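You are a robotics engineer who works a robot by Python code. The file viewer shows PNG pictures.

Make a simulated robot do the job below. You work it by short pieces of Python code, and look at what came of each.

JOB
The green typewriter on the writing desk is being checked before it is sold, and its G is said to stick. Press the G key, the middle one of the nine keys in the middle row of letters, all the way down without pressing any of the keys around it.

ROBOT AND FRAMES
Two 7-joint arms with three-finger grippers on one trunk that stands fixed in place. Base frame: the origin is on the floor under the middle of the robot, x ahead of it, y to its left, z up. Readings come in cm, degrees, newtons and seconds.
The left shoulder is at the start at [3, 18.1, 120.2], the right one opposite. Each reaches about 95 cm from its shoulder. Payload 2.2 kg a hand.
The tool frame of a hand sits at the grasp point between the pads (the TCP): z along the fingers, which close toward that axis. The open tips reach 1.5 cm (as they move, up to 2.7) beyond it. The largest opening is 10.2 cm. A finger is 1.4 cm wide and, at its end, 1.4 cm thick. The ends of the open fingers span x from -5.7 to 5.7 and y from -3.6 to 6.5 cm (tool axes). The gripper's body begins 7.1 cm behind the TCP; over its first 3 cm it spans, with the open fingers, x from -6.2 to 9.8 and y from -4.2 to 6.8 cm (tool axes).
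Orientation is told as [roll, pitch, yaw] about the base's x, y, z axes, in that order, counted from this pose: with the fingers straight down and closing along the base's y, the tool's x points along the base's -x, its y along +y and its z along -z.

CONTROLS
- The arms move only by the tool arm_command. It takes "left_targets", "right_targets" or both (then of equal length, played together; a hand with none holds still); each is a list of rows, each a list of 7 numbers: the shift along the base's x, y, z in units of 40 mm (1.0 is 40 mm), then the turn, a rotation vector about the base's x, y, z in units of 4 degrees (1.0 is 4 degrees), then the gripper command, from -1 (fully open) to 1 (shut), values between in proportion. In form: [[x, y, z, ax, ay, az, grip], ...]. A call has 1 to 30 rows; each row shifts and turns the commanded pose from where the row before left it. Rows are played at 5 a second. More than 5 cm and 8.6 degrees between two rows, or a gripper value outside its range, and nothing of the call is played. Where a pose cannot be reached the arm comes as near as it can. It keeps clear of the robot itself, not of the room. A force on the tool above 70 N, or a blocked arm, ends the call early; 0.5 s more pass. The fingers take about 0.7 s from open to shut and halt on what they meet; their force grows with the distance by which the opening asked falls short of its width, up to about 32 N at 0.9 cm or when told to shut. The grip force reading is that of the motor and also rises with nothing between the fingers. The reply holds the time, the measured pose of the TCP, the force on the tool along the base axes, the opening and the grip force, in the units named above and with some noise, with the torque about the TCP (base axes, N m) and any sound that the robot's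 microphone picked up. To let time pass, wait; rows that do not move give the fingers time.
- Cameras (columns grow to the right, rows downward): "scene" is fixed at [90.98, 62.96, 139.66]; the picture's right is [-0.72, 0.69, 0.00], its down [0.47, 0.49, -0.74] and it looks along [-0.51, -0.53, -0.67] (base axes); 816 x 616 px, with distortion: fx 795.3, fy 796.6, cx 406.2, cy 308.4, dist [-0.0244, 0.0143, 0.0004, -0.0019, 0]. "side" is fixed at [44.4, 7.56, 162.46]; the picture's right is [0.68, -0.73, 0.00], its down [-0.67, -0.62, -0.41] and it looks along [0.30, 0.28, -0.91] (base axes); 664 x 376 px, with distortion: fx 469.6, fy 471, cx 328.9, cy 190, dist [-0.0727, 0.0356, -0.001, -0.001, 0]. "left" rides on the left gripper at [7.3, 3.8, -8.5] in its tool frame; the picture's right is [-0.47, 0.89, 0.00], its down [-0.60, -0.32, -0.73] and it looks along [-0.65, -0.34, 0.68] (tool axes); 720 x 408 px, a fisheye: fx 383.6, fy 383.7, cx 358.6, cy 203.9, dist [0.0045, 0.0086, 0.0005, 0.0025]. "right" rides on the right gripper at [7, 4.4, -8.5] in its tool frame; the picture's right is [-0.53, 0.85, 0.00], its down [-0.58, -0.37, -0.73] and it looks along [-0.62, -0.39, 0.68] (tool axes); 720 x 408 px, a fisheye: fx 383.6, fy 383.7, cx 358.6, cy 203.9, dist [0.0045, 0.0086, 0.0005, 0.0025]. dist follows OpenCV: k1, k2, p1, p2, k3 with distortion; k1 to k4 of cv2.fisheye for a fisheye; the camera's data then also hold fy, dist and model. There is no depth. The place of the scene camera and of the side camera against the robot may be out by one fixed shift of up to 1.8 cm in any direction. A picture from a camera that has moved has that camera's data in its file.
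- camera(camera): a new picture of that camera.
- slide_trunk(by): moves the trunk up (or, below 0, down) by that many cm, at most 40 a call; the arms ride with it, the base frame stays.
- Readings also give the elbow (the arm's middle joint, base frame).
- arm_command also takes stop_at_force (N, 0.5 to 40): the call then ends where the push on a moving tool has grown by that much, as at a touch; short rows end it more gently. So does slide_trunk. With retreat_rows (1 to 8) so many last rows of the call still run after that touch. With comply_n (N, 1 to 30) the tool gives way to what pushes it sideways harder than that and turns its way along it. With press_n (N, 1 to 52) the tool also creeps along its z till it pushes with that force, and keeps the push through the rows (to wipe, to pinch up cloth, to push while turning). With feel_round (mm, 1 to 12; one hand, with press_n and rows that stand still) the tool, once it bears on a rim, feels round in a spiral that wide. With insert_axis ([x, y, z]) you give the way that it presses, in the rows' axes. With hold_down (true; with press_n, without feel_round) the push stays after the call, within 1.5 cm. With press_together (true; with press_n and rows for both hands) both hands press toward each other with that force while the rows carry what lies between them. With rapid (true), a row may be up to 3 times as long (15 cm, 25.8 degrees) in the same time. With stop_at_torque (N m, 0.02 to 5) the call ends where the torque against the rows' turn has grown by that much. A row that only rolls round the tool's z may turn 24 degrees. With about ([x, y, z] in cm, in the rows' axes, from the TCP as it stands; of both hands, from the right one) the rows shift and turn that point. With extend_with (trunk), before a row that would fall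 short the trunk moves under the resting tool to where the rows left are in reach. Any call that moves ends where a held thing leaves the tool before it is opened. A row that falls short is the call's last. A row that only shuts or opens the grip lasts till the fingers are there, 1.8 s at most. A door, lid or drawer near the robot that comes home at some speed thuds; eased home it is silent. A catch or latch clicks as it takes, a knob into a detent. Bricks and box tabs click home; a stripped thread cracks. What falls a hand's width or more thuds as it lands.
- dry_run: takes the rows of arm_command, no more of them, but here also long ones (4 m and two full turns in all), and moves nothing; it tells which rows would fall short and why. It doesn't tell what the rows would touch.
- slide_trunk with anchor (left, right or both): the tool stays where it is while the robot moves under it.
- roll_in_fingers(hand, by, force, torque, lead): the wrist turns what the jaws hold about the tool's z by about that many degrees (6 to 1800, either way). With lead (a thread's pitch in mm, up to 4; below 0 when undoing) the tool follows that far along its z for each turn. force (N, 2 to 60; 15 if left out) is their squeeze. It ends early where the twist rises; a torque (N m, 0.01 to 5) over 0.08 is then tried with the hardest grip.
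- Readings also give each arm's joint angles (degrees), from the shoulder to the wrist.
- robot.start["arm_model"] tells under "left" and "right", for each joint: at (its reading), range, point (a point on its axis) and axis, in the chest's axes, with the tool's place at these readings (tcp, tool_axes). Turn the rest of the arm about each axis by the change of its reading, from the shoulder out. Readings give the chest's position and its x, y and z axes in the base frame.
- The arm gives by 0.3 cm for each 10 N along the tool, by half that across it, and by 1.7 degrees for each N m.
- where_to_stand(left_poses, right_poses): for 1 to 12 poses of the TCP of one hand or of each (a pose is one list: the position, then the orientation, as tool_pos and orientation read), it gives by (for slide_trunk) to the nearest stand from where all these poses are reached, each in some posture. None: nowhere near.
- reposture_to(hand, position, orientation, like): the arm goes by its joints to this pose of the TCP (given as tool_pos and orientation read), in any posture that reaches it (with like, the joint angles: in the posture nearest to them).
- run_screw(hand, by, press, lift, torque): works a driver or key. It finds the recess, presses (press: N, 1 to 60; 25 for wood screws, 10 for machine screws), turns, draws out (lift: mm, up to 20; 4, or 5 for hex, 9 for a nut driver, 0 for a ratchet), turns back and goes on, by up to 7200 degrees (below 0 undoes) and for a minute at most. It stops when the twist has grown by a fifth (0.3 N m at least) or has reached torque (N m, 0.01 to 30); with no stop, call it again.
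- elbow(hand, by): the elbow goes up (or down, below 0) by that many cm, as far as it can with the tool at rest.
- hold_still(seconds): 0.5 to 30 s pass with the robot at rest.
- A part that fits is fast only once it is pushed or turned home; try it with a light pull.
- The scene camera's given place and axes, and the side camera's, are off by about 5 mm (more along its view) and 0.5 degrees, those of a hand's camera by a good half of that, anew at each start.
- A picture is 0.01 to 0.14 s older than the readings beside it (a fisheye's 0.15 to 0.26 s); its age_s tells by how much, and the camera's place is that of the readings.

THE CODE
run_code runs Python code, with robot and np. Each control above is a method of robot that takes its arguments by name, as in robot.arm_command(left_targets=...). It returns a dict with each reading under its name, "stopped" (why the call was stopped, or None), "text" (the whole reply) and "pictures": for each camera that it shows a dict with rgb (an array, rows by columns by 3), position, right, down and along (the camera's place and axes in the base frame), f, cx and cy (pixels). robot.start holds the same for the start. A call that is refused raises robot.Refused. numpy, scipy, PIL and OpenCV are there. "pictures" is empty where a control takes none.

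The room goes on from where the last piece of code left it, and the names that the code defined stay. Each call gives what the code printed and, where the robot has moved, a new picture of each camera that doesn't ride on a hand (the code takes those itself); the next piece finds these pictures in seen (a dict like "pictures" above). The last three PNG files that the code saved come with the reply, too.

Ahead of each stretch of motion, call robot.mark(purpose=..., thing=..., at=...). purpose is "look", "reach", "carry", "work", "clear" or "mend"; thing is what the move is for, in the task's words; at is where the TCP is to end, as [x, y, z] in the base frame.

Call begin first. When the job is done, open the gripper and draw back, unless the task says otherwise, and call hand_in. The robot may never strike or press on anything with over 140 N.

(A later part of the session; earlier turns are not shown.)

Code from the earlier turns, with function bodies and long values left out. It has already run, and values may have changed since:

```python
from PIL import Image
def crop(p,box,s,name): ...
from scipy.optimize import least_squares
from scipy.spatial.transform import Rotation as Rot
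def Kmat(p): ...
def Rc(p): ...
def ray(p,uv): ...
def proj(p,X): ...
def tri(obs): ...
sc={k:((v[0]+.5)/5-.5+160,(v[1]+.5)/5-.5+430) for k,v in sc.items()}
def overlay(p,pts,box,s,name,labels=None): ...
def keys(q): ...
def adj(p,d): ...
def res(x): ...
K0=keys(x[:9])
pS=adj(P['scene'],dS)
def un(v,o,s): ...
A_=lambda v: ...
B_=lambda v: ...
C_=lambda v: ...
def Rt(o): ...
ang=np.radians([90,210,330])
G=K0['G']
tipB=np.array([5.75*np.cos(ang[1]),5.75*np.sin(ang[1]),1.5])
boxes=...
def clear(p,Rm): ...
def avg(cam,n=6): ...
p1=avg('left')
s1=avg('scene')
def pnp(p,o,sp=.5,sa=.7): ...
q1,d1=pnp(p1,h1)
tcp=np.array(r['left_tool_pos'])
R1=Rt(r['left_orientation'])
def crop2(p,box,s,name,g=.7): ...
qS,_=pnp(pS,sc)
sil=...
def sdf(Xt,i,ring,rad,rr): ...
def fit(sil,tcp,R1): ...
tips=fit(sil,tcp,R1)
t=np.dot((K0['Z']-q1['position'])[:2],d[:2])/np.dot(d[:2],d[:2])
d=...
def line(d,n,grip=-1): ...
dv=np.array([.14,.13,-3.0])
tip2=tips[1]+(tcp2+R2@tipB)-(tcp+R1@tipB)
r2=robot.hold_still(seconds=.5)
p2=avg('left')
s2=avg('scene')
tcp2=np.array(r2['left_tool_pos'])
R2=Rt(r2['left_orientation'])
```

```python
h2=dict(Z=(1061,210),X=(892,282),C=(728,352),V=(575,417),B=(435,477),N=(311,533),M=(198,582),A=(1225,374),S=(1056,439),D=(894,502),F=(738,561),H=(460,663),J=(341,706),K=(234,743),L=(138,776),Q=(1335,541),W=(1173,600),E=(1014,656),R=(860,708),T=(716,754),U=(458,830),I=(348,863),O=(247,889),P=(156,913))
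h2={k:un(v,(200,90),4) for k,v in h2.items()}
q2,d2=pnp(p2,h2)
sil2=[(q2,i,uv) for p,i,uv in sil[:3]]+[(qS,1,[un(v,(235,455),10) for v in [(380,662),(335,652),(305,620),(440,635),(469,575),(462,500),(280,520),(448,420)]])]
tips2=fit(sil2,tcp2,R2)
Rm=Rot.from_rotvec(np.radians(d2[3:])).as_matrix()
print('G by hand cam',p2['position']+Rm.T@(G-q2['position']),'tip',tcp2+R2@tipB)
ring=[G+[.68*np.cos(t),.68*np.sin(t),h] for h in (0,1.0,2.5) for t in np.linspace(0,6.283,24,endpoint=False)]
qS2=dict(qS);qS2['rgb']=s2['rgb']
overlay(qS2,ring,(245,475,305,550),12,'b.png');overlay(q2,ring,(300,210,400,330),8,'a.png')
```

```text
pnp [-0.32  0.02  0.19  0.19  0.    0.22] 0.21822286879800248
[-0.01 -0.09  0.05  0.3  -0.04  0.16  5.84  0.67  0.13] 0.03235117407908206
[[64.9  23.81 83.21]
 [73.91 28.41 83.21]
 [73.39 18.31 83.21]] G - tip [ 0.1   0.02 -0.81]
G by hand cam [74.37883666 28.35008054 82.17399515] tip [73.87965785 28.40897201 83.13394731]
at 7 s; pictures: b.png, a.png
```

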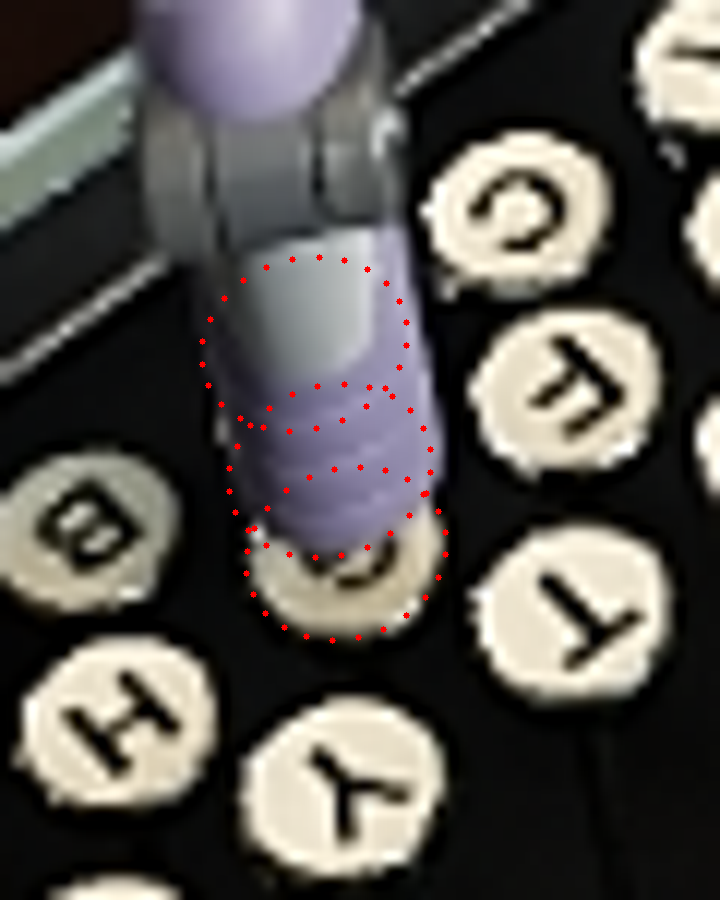

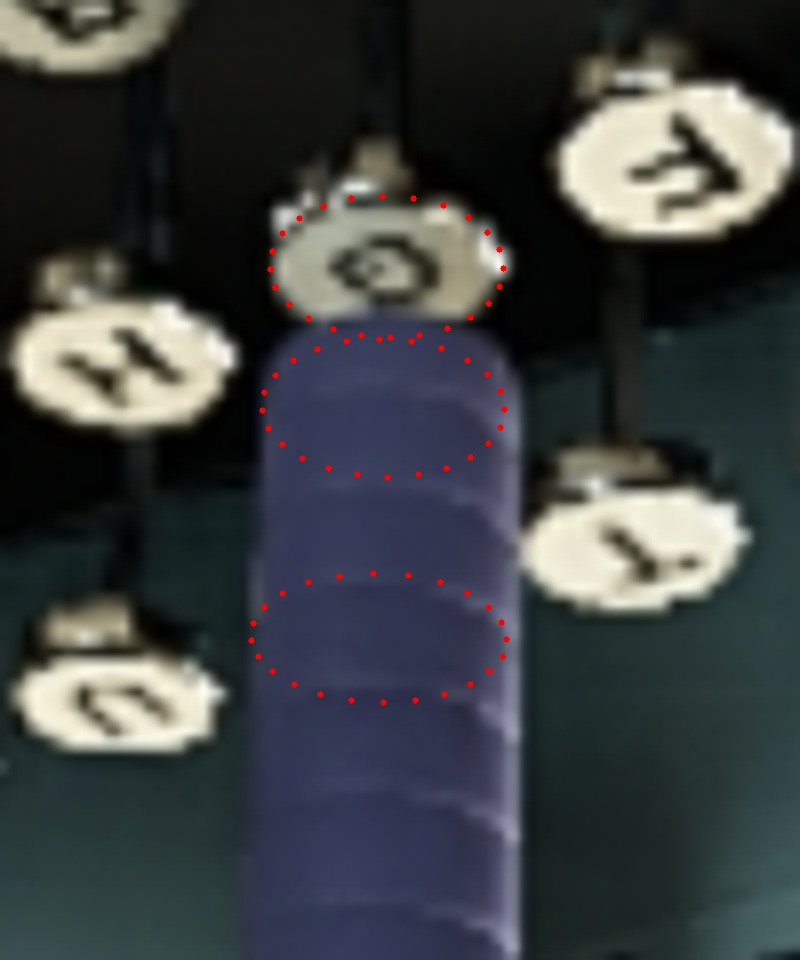

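```python
rowsP=[[.07/4,.01/4,-.25/4,0,0,0,-1]]*2+[[0,0,-.15/4,0,0,0,-1]]*19
robot.mark(purpose='work',thing='G key',at=list(map(float,tcp2+[.14,.02,-2.4])))
r3=robot.arm_command(left_targets=rowsP,stop_at_force=6);print(r3['stopped']);print(r3['text'])
p3=avg('left',3);s3=avg('scene',3)
crop2(p3,(200,120,570,370),4,'a.png');crop2(s3,(170,440,480,616),5,'b.png')
```

```text
stopped in row 15 (left hand): the force on the tool changed by as much as was asked; the commanded pose now lies on the row's line, as far along as the tool got
time_s: 10.3
left_tool_pos: [70.92, 23.66, 82.72]
left_orientation: [-0.3, -0.3, 87.0]
left_wrist_force: [0.4, 0.4, 2.1]
left_wrist_torque: [0.09, -0.07, -0.02]
left_grip_width: 9.99
left_gripper_force: 0.1
left_joint angles: [8.3, 74.7, 5.7, 42.9, -24.5, 55.6, 92.4]
left_elbow: [40.0, 24.66, 122.48]
right_tool_pos: [49.49, -2.26, 102.85]
right_orientation: [-0.1, 0.1, 0.0]
right_wrist_force: [0.3, 0.3, 0.1]
right_wrist_torque: [-0.01, 0.04, 0.01]
right_grip_width: 9.93
right_gripper_force: 0.1
right_joint angles: [-20.3, 33.9, 10.5, 100.9, -27.1, 45.2, 41.2]
right_elbow: [27.84, -18.75, 147.88]
left joints allow a turn about the tool's z of: [260.0, -80.0]
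trunk travel left (down, up): [-28.6, 25.4]
chest position: [0.43, 0.01, 120.0]
chest axes: [[1.0, -0.0001, -0.0038], [0.0001, 1.0, -0.0005], [0.0038, 0.0005, 1.0]]
heard: click
stopped in row 15 (left hand): the force on the tool changed by as much as was asked; the commanded pose now lies on the row's line, as far along as the tool got
at 10 s; pictures: scene, side, a.png, b.png
```

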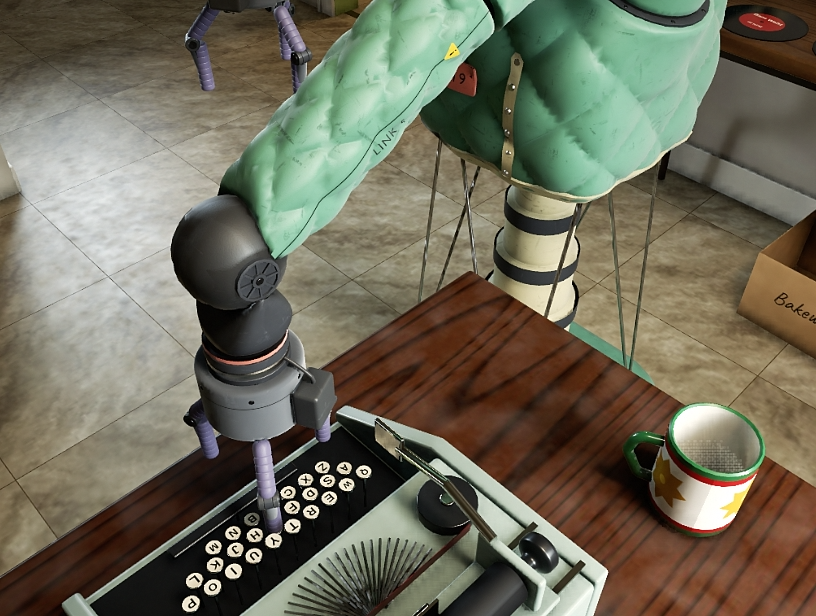

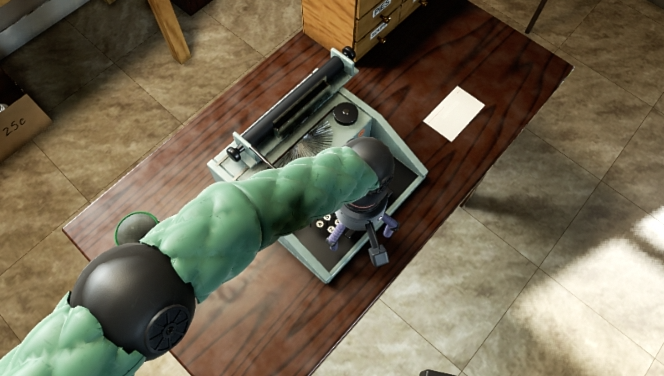

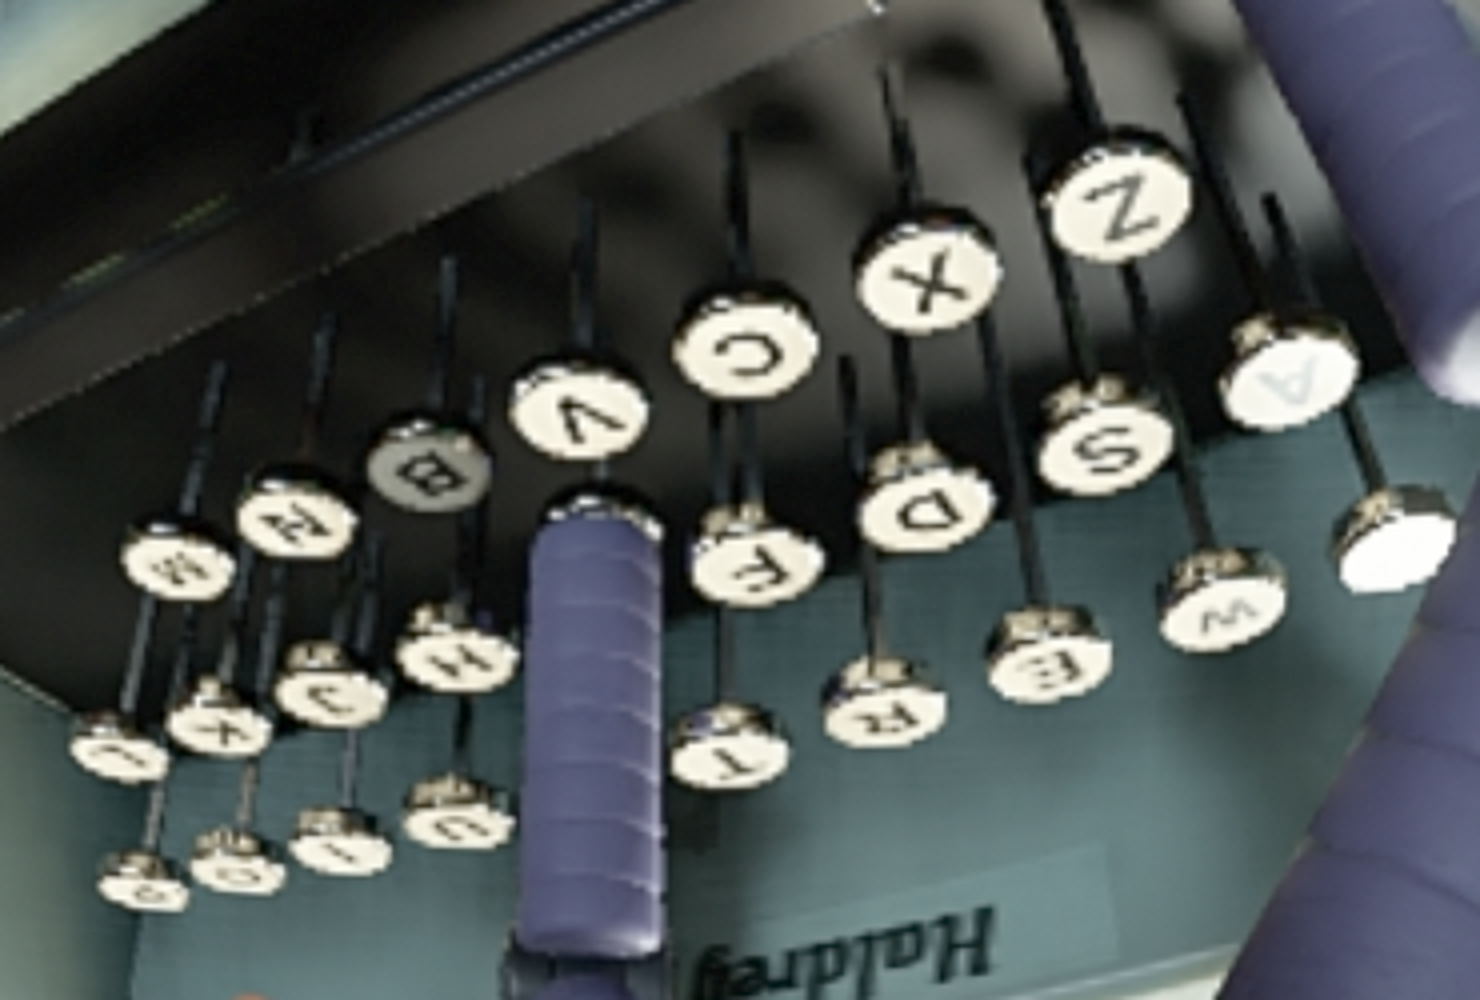

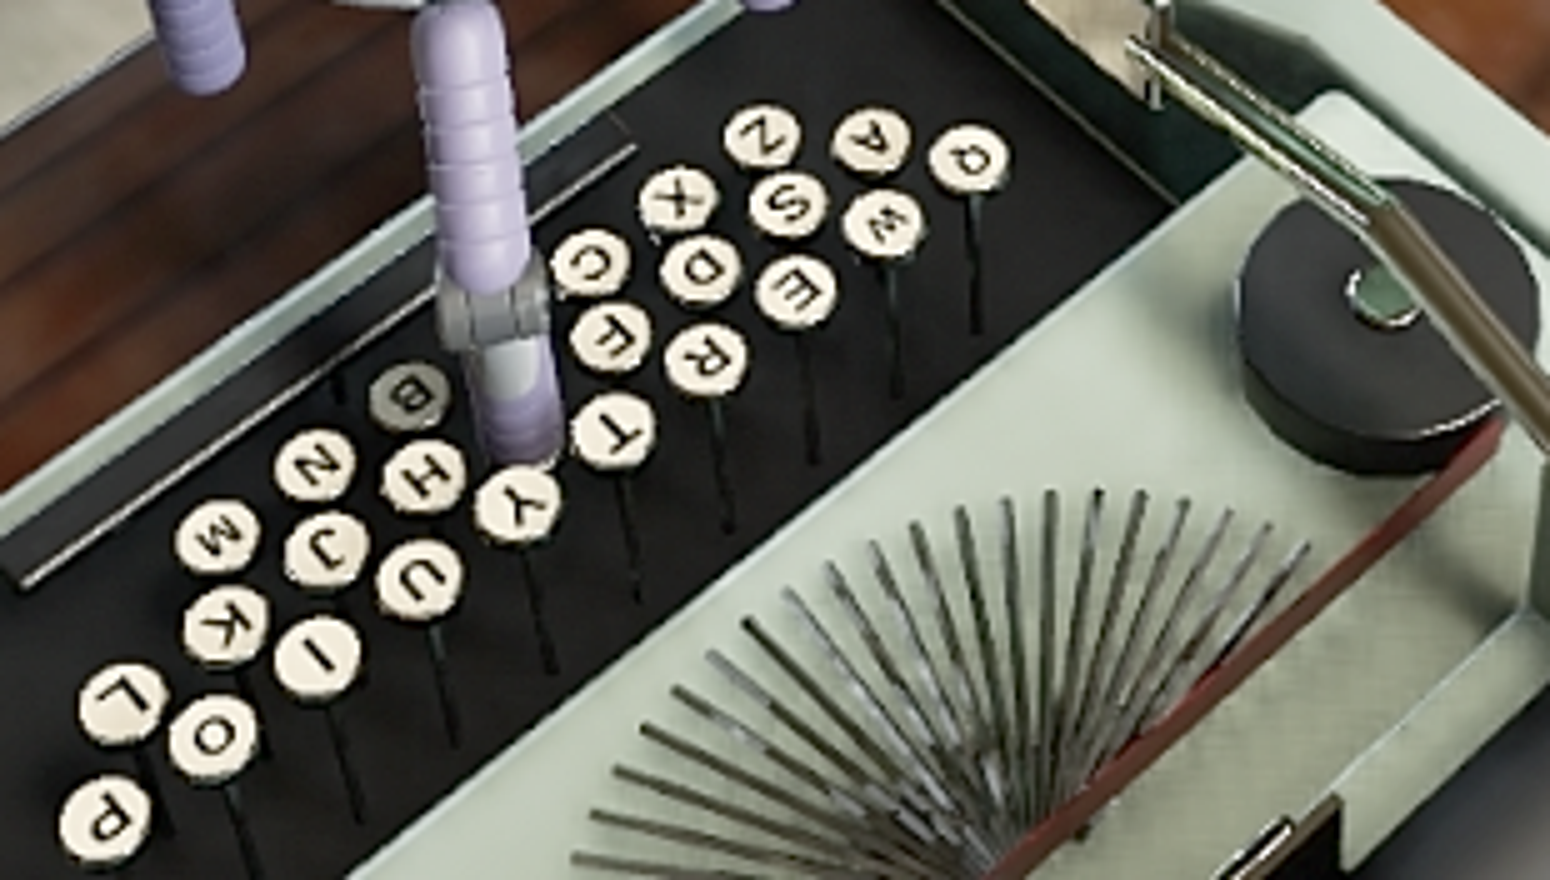

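```python
tcp3=np.array(r3['left_tool_pos'])
steps=np.array([[0,0,.4],[0,0,.8],[0,0,1.2],[0,0,1.6],[-.4,-.4,2.0],[-1,-1,2.2],[-1.4,-1.3,2.2],[-1.3,-1.2,1.8],[-.8,-.7,1.1],[-.3,-.3,.4]])
pp=tcp3+np.cumsum(steps,0);print({k:round(min(clear(p,R2)[k] for p in pp),1) for k in boxes})
robot.mark(purpose='clear',thing='G key',at=list(map(float,pp[-1])))
r4=robot.arm_command(left_targets=[list(s/4)+[0,0,0,-1] for s in steps]);print(r4['text'])
s4=avg('scene',3);p4=avg('left',1)
box=(160,400,620,616)
im=np.vstack([np.array(Image.fromarray(p['rgb']).crop(box)) for p in (s1,s4)])
Image.fromarray(im).resize((im.shape[1]*3,im.shape[0]*3),Image.BICUBIC).save('a.png')
crop2(p4,(0,0,720,408),2,'b.png')
```

```text
{'lever': 2.1, 'body': 3.9, 'cheek1': 2.6, 'cheek2': 2.7, 'space': 3.1, 'deck': 2.9, 'carriage': 13.6}
time_s: 12.8
left_tool_pos: [65.72, 18.72, 96.44]
left_orientation: [-0.2, 0.0, 87.0]
left_wrist_force: [0.1, -0.1, 0.6]
left_wrist_torque: [-0.01, 0.01, -0.01]
left_grip_width: 9.99
left_gripper_force: 0.1
left_joint angles: [0.7, 49.1, 13.0, 65.5, -25.0, 54.5, 101.3]
left_elbow: [35.63, 24.29, 136.47]
right_tool_pos: [49.49, -2.25, 102.84]
right_orientation: [-0.1, 0.1, 0.0]
right_wrist_force: [0.5, 0.6, 0.1]
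right_wrist_torque: [0.02, 0.0, 0.02]
right_grip_width: 9.93
right_gripper_force: 0.1
right_joint angles: [-20.2, 33.9, 10.5, 100.8, -27.1, 45.2, 41.2]
right_elbow: [27.82, -18.32, 148.16]
left joints allow a turn about the tool's z of: [270.0, -70.0]
trunk travel left (down, up): [-28.6, 25.4]
chest position: [0.42, 0.01, 120.0]
chest axes: [[1.0, 0.0, -0.0037], [0.0, 1.0, -0.0005], [0.0037, 0.0005, 1.0]]
at 13 s; pictures: scene, side, a.png, b.png
```

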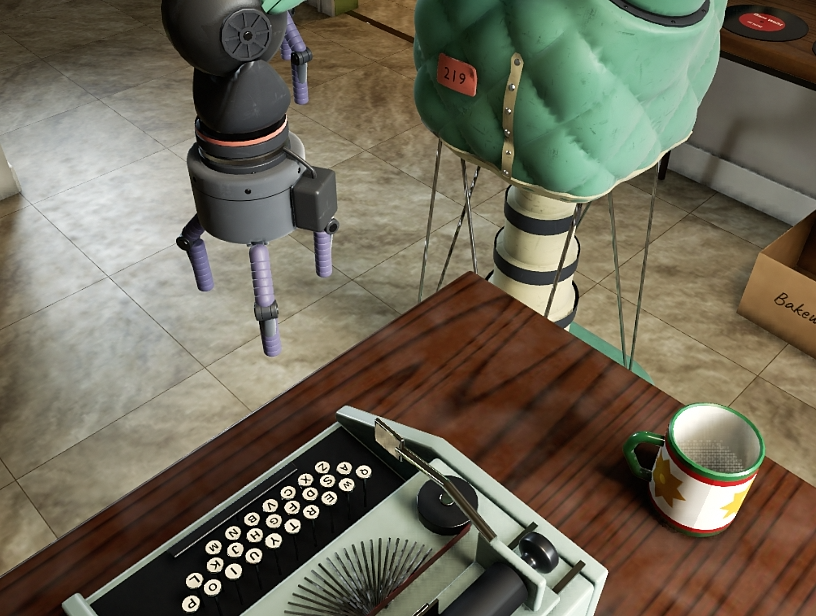

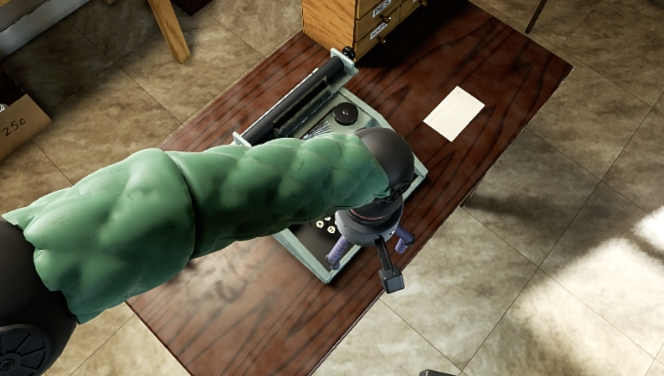

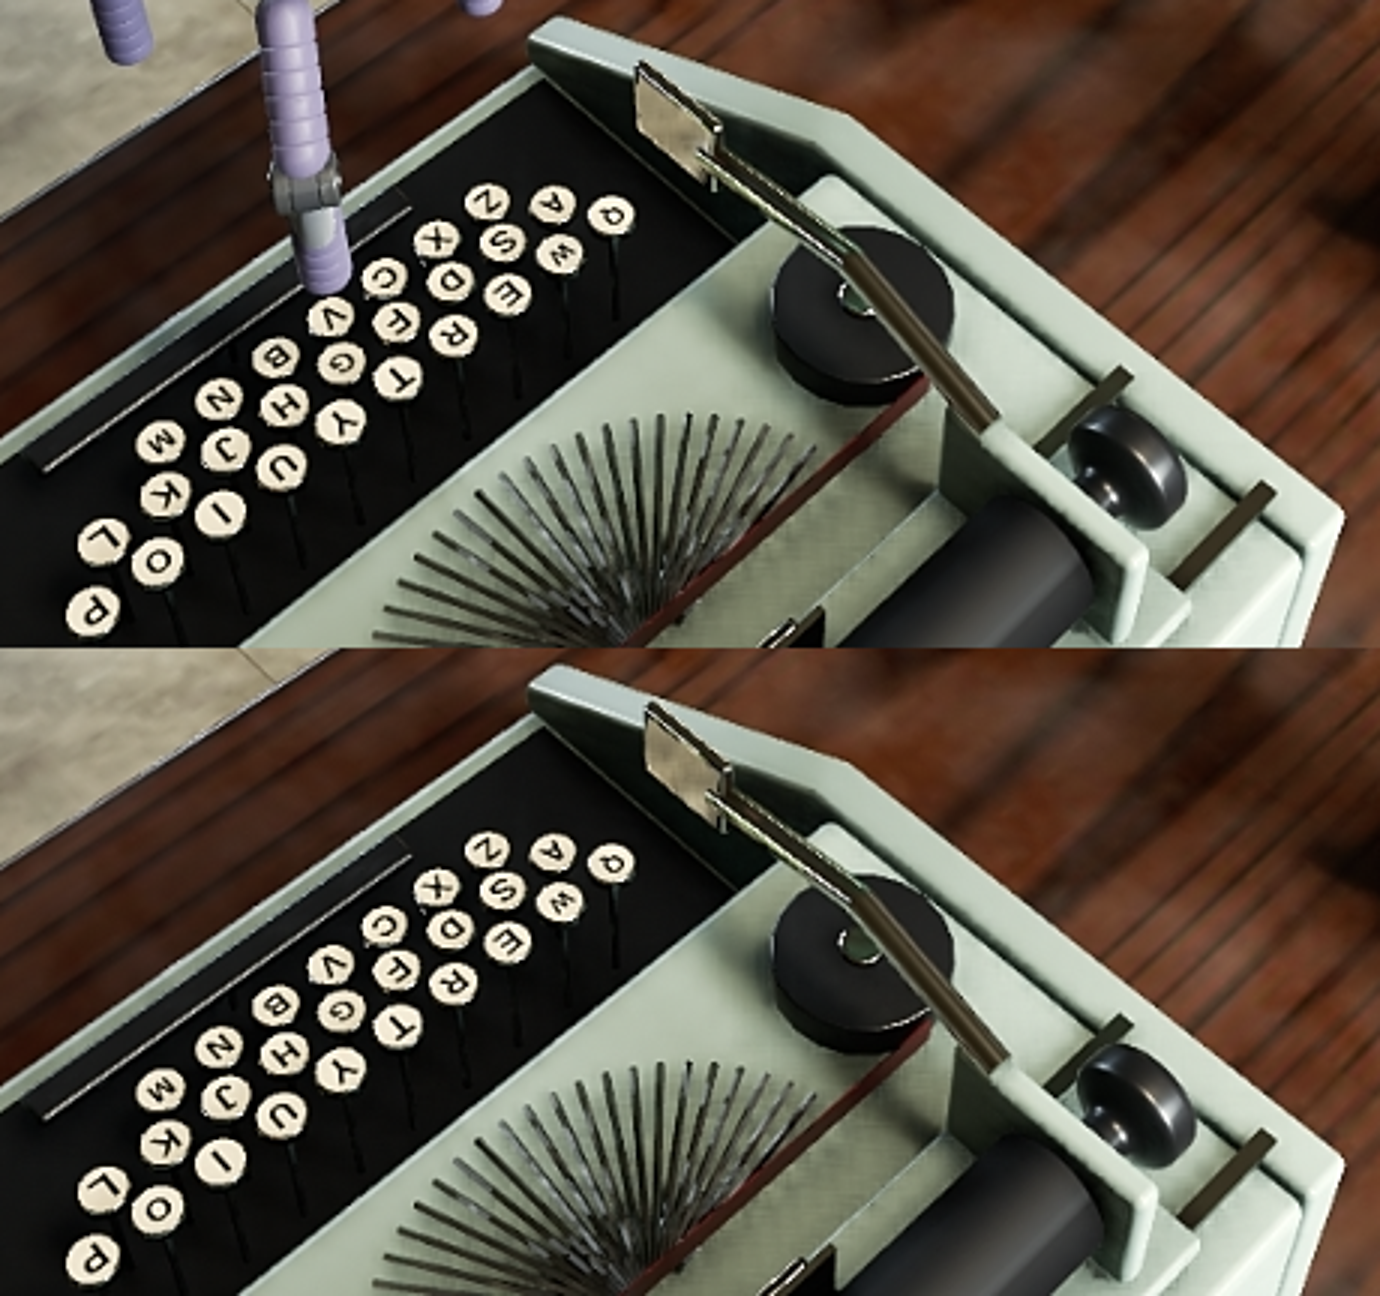

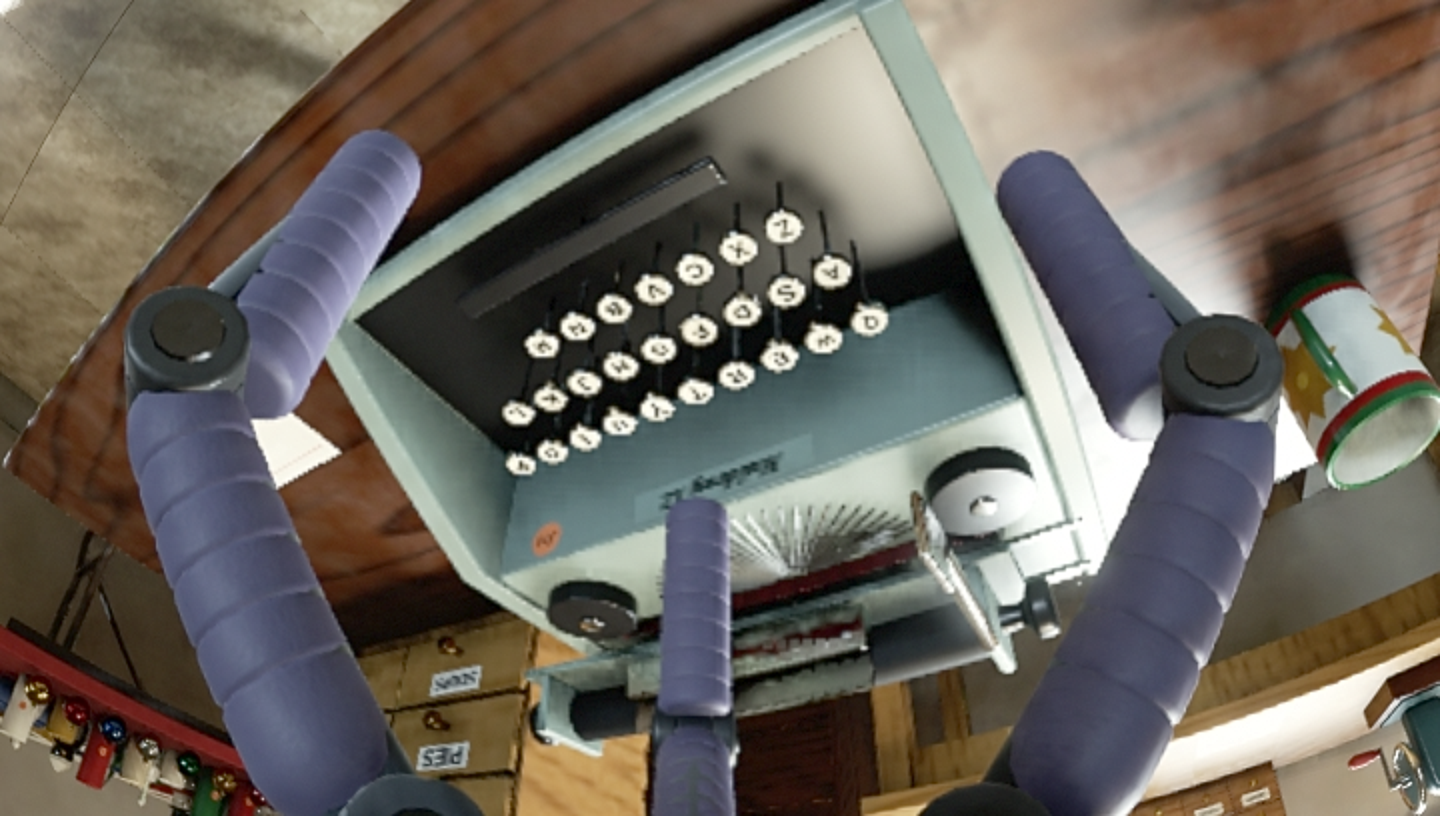

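Request:
hand_in()

```text
Handed in.
```

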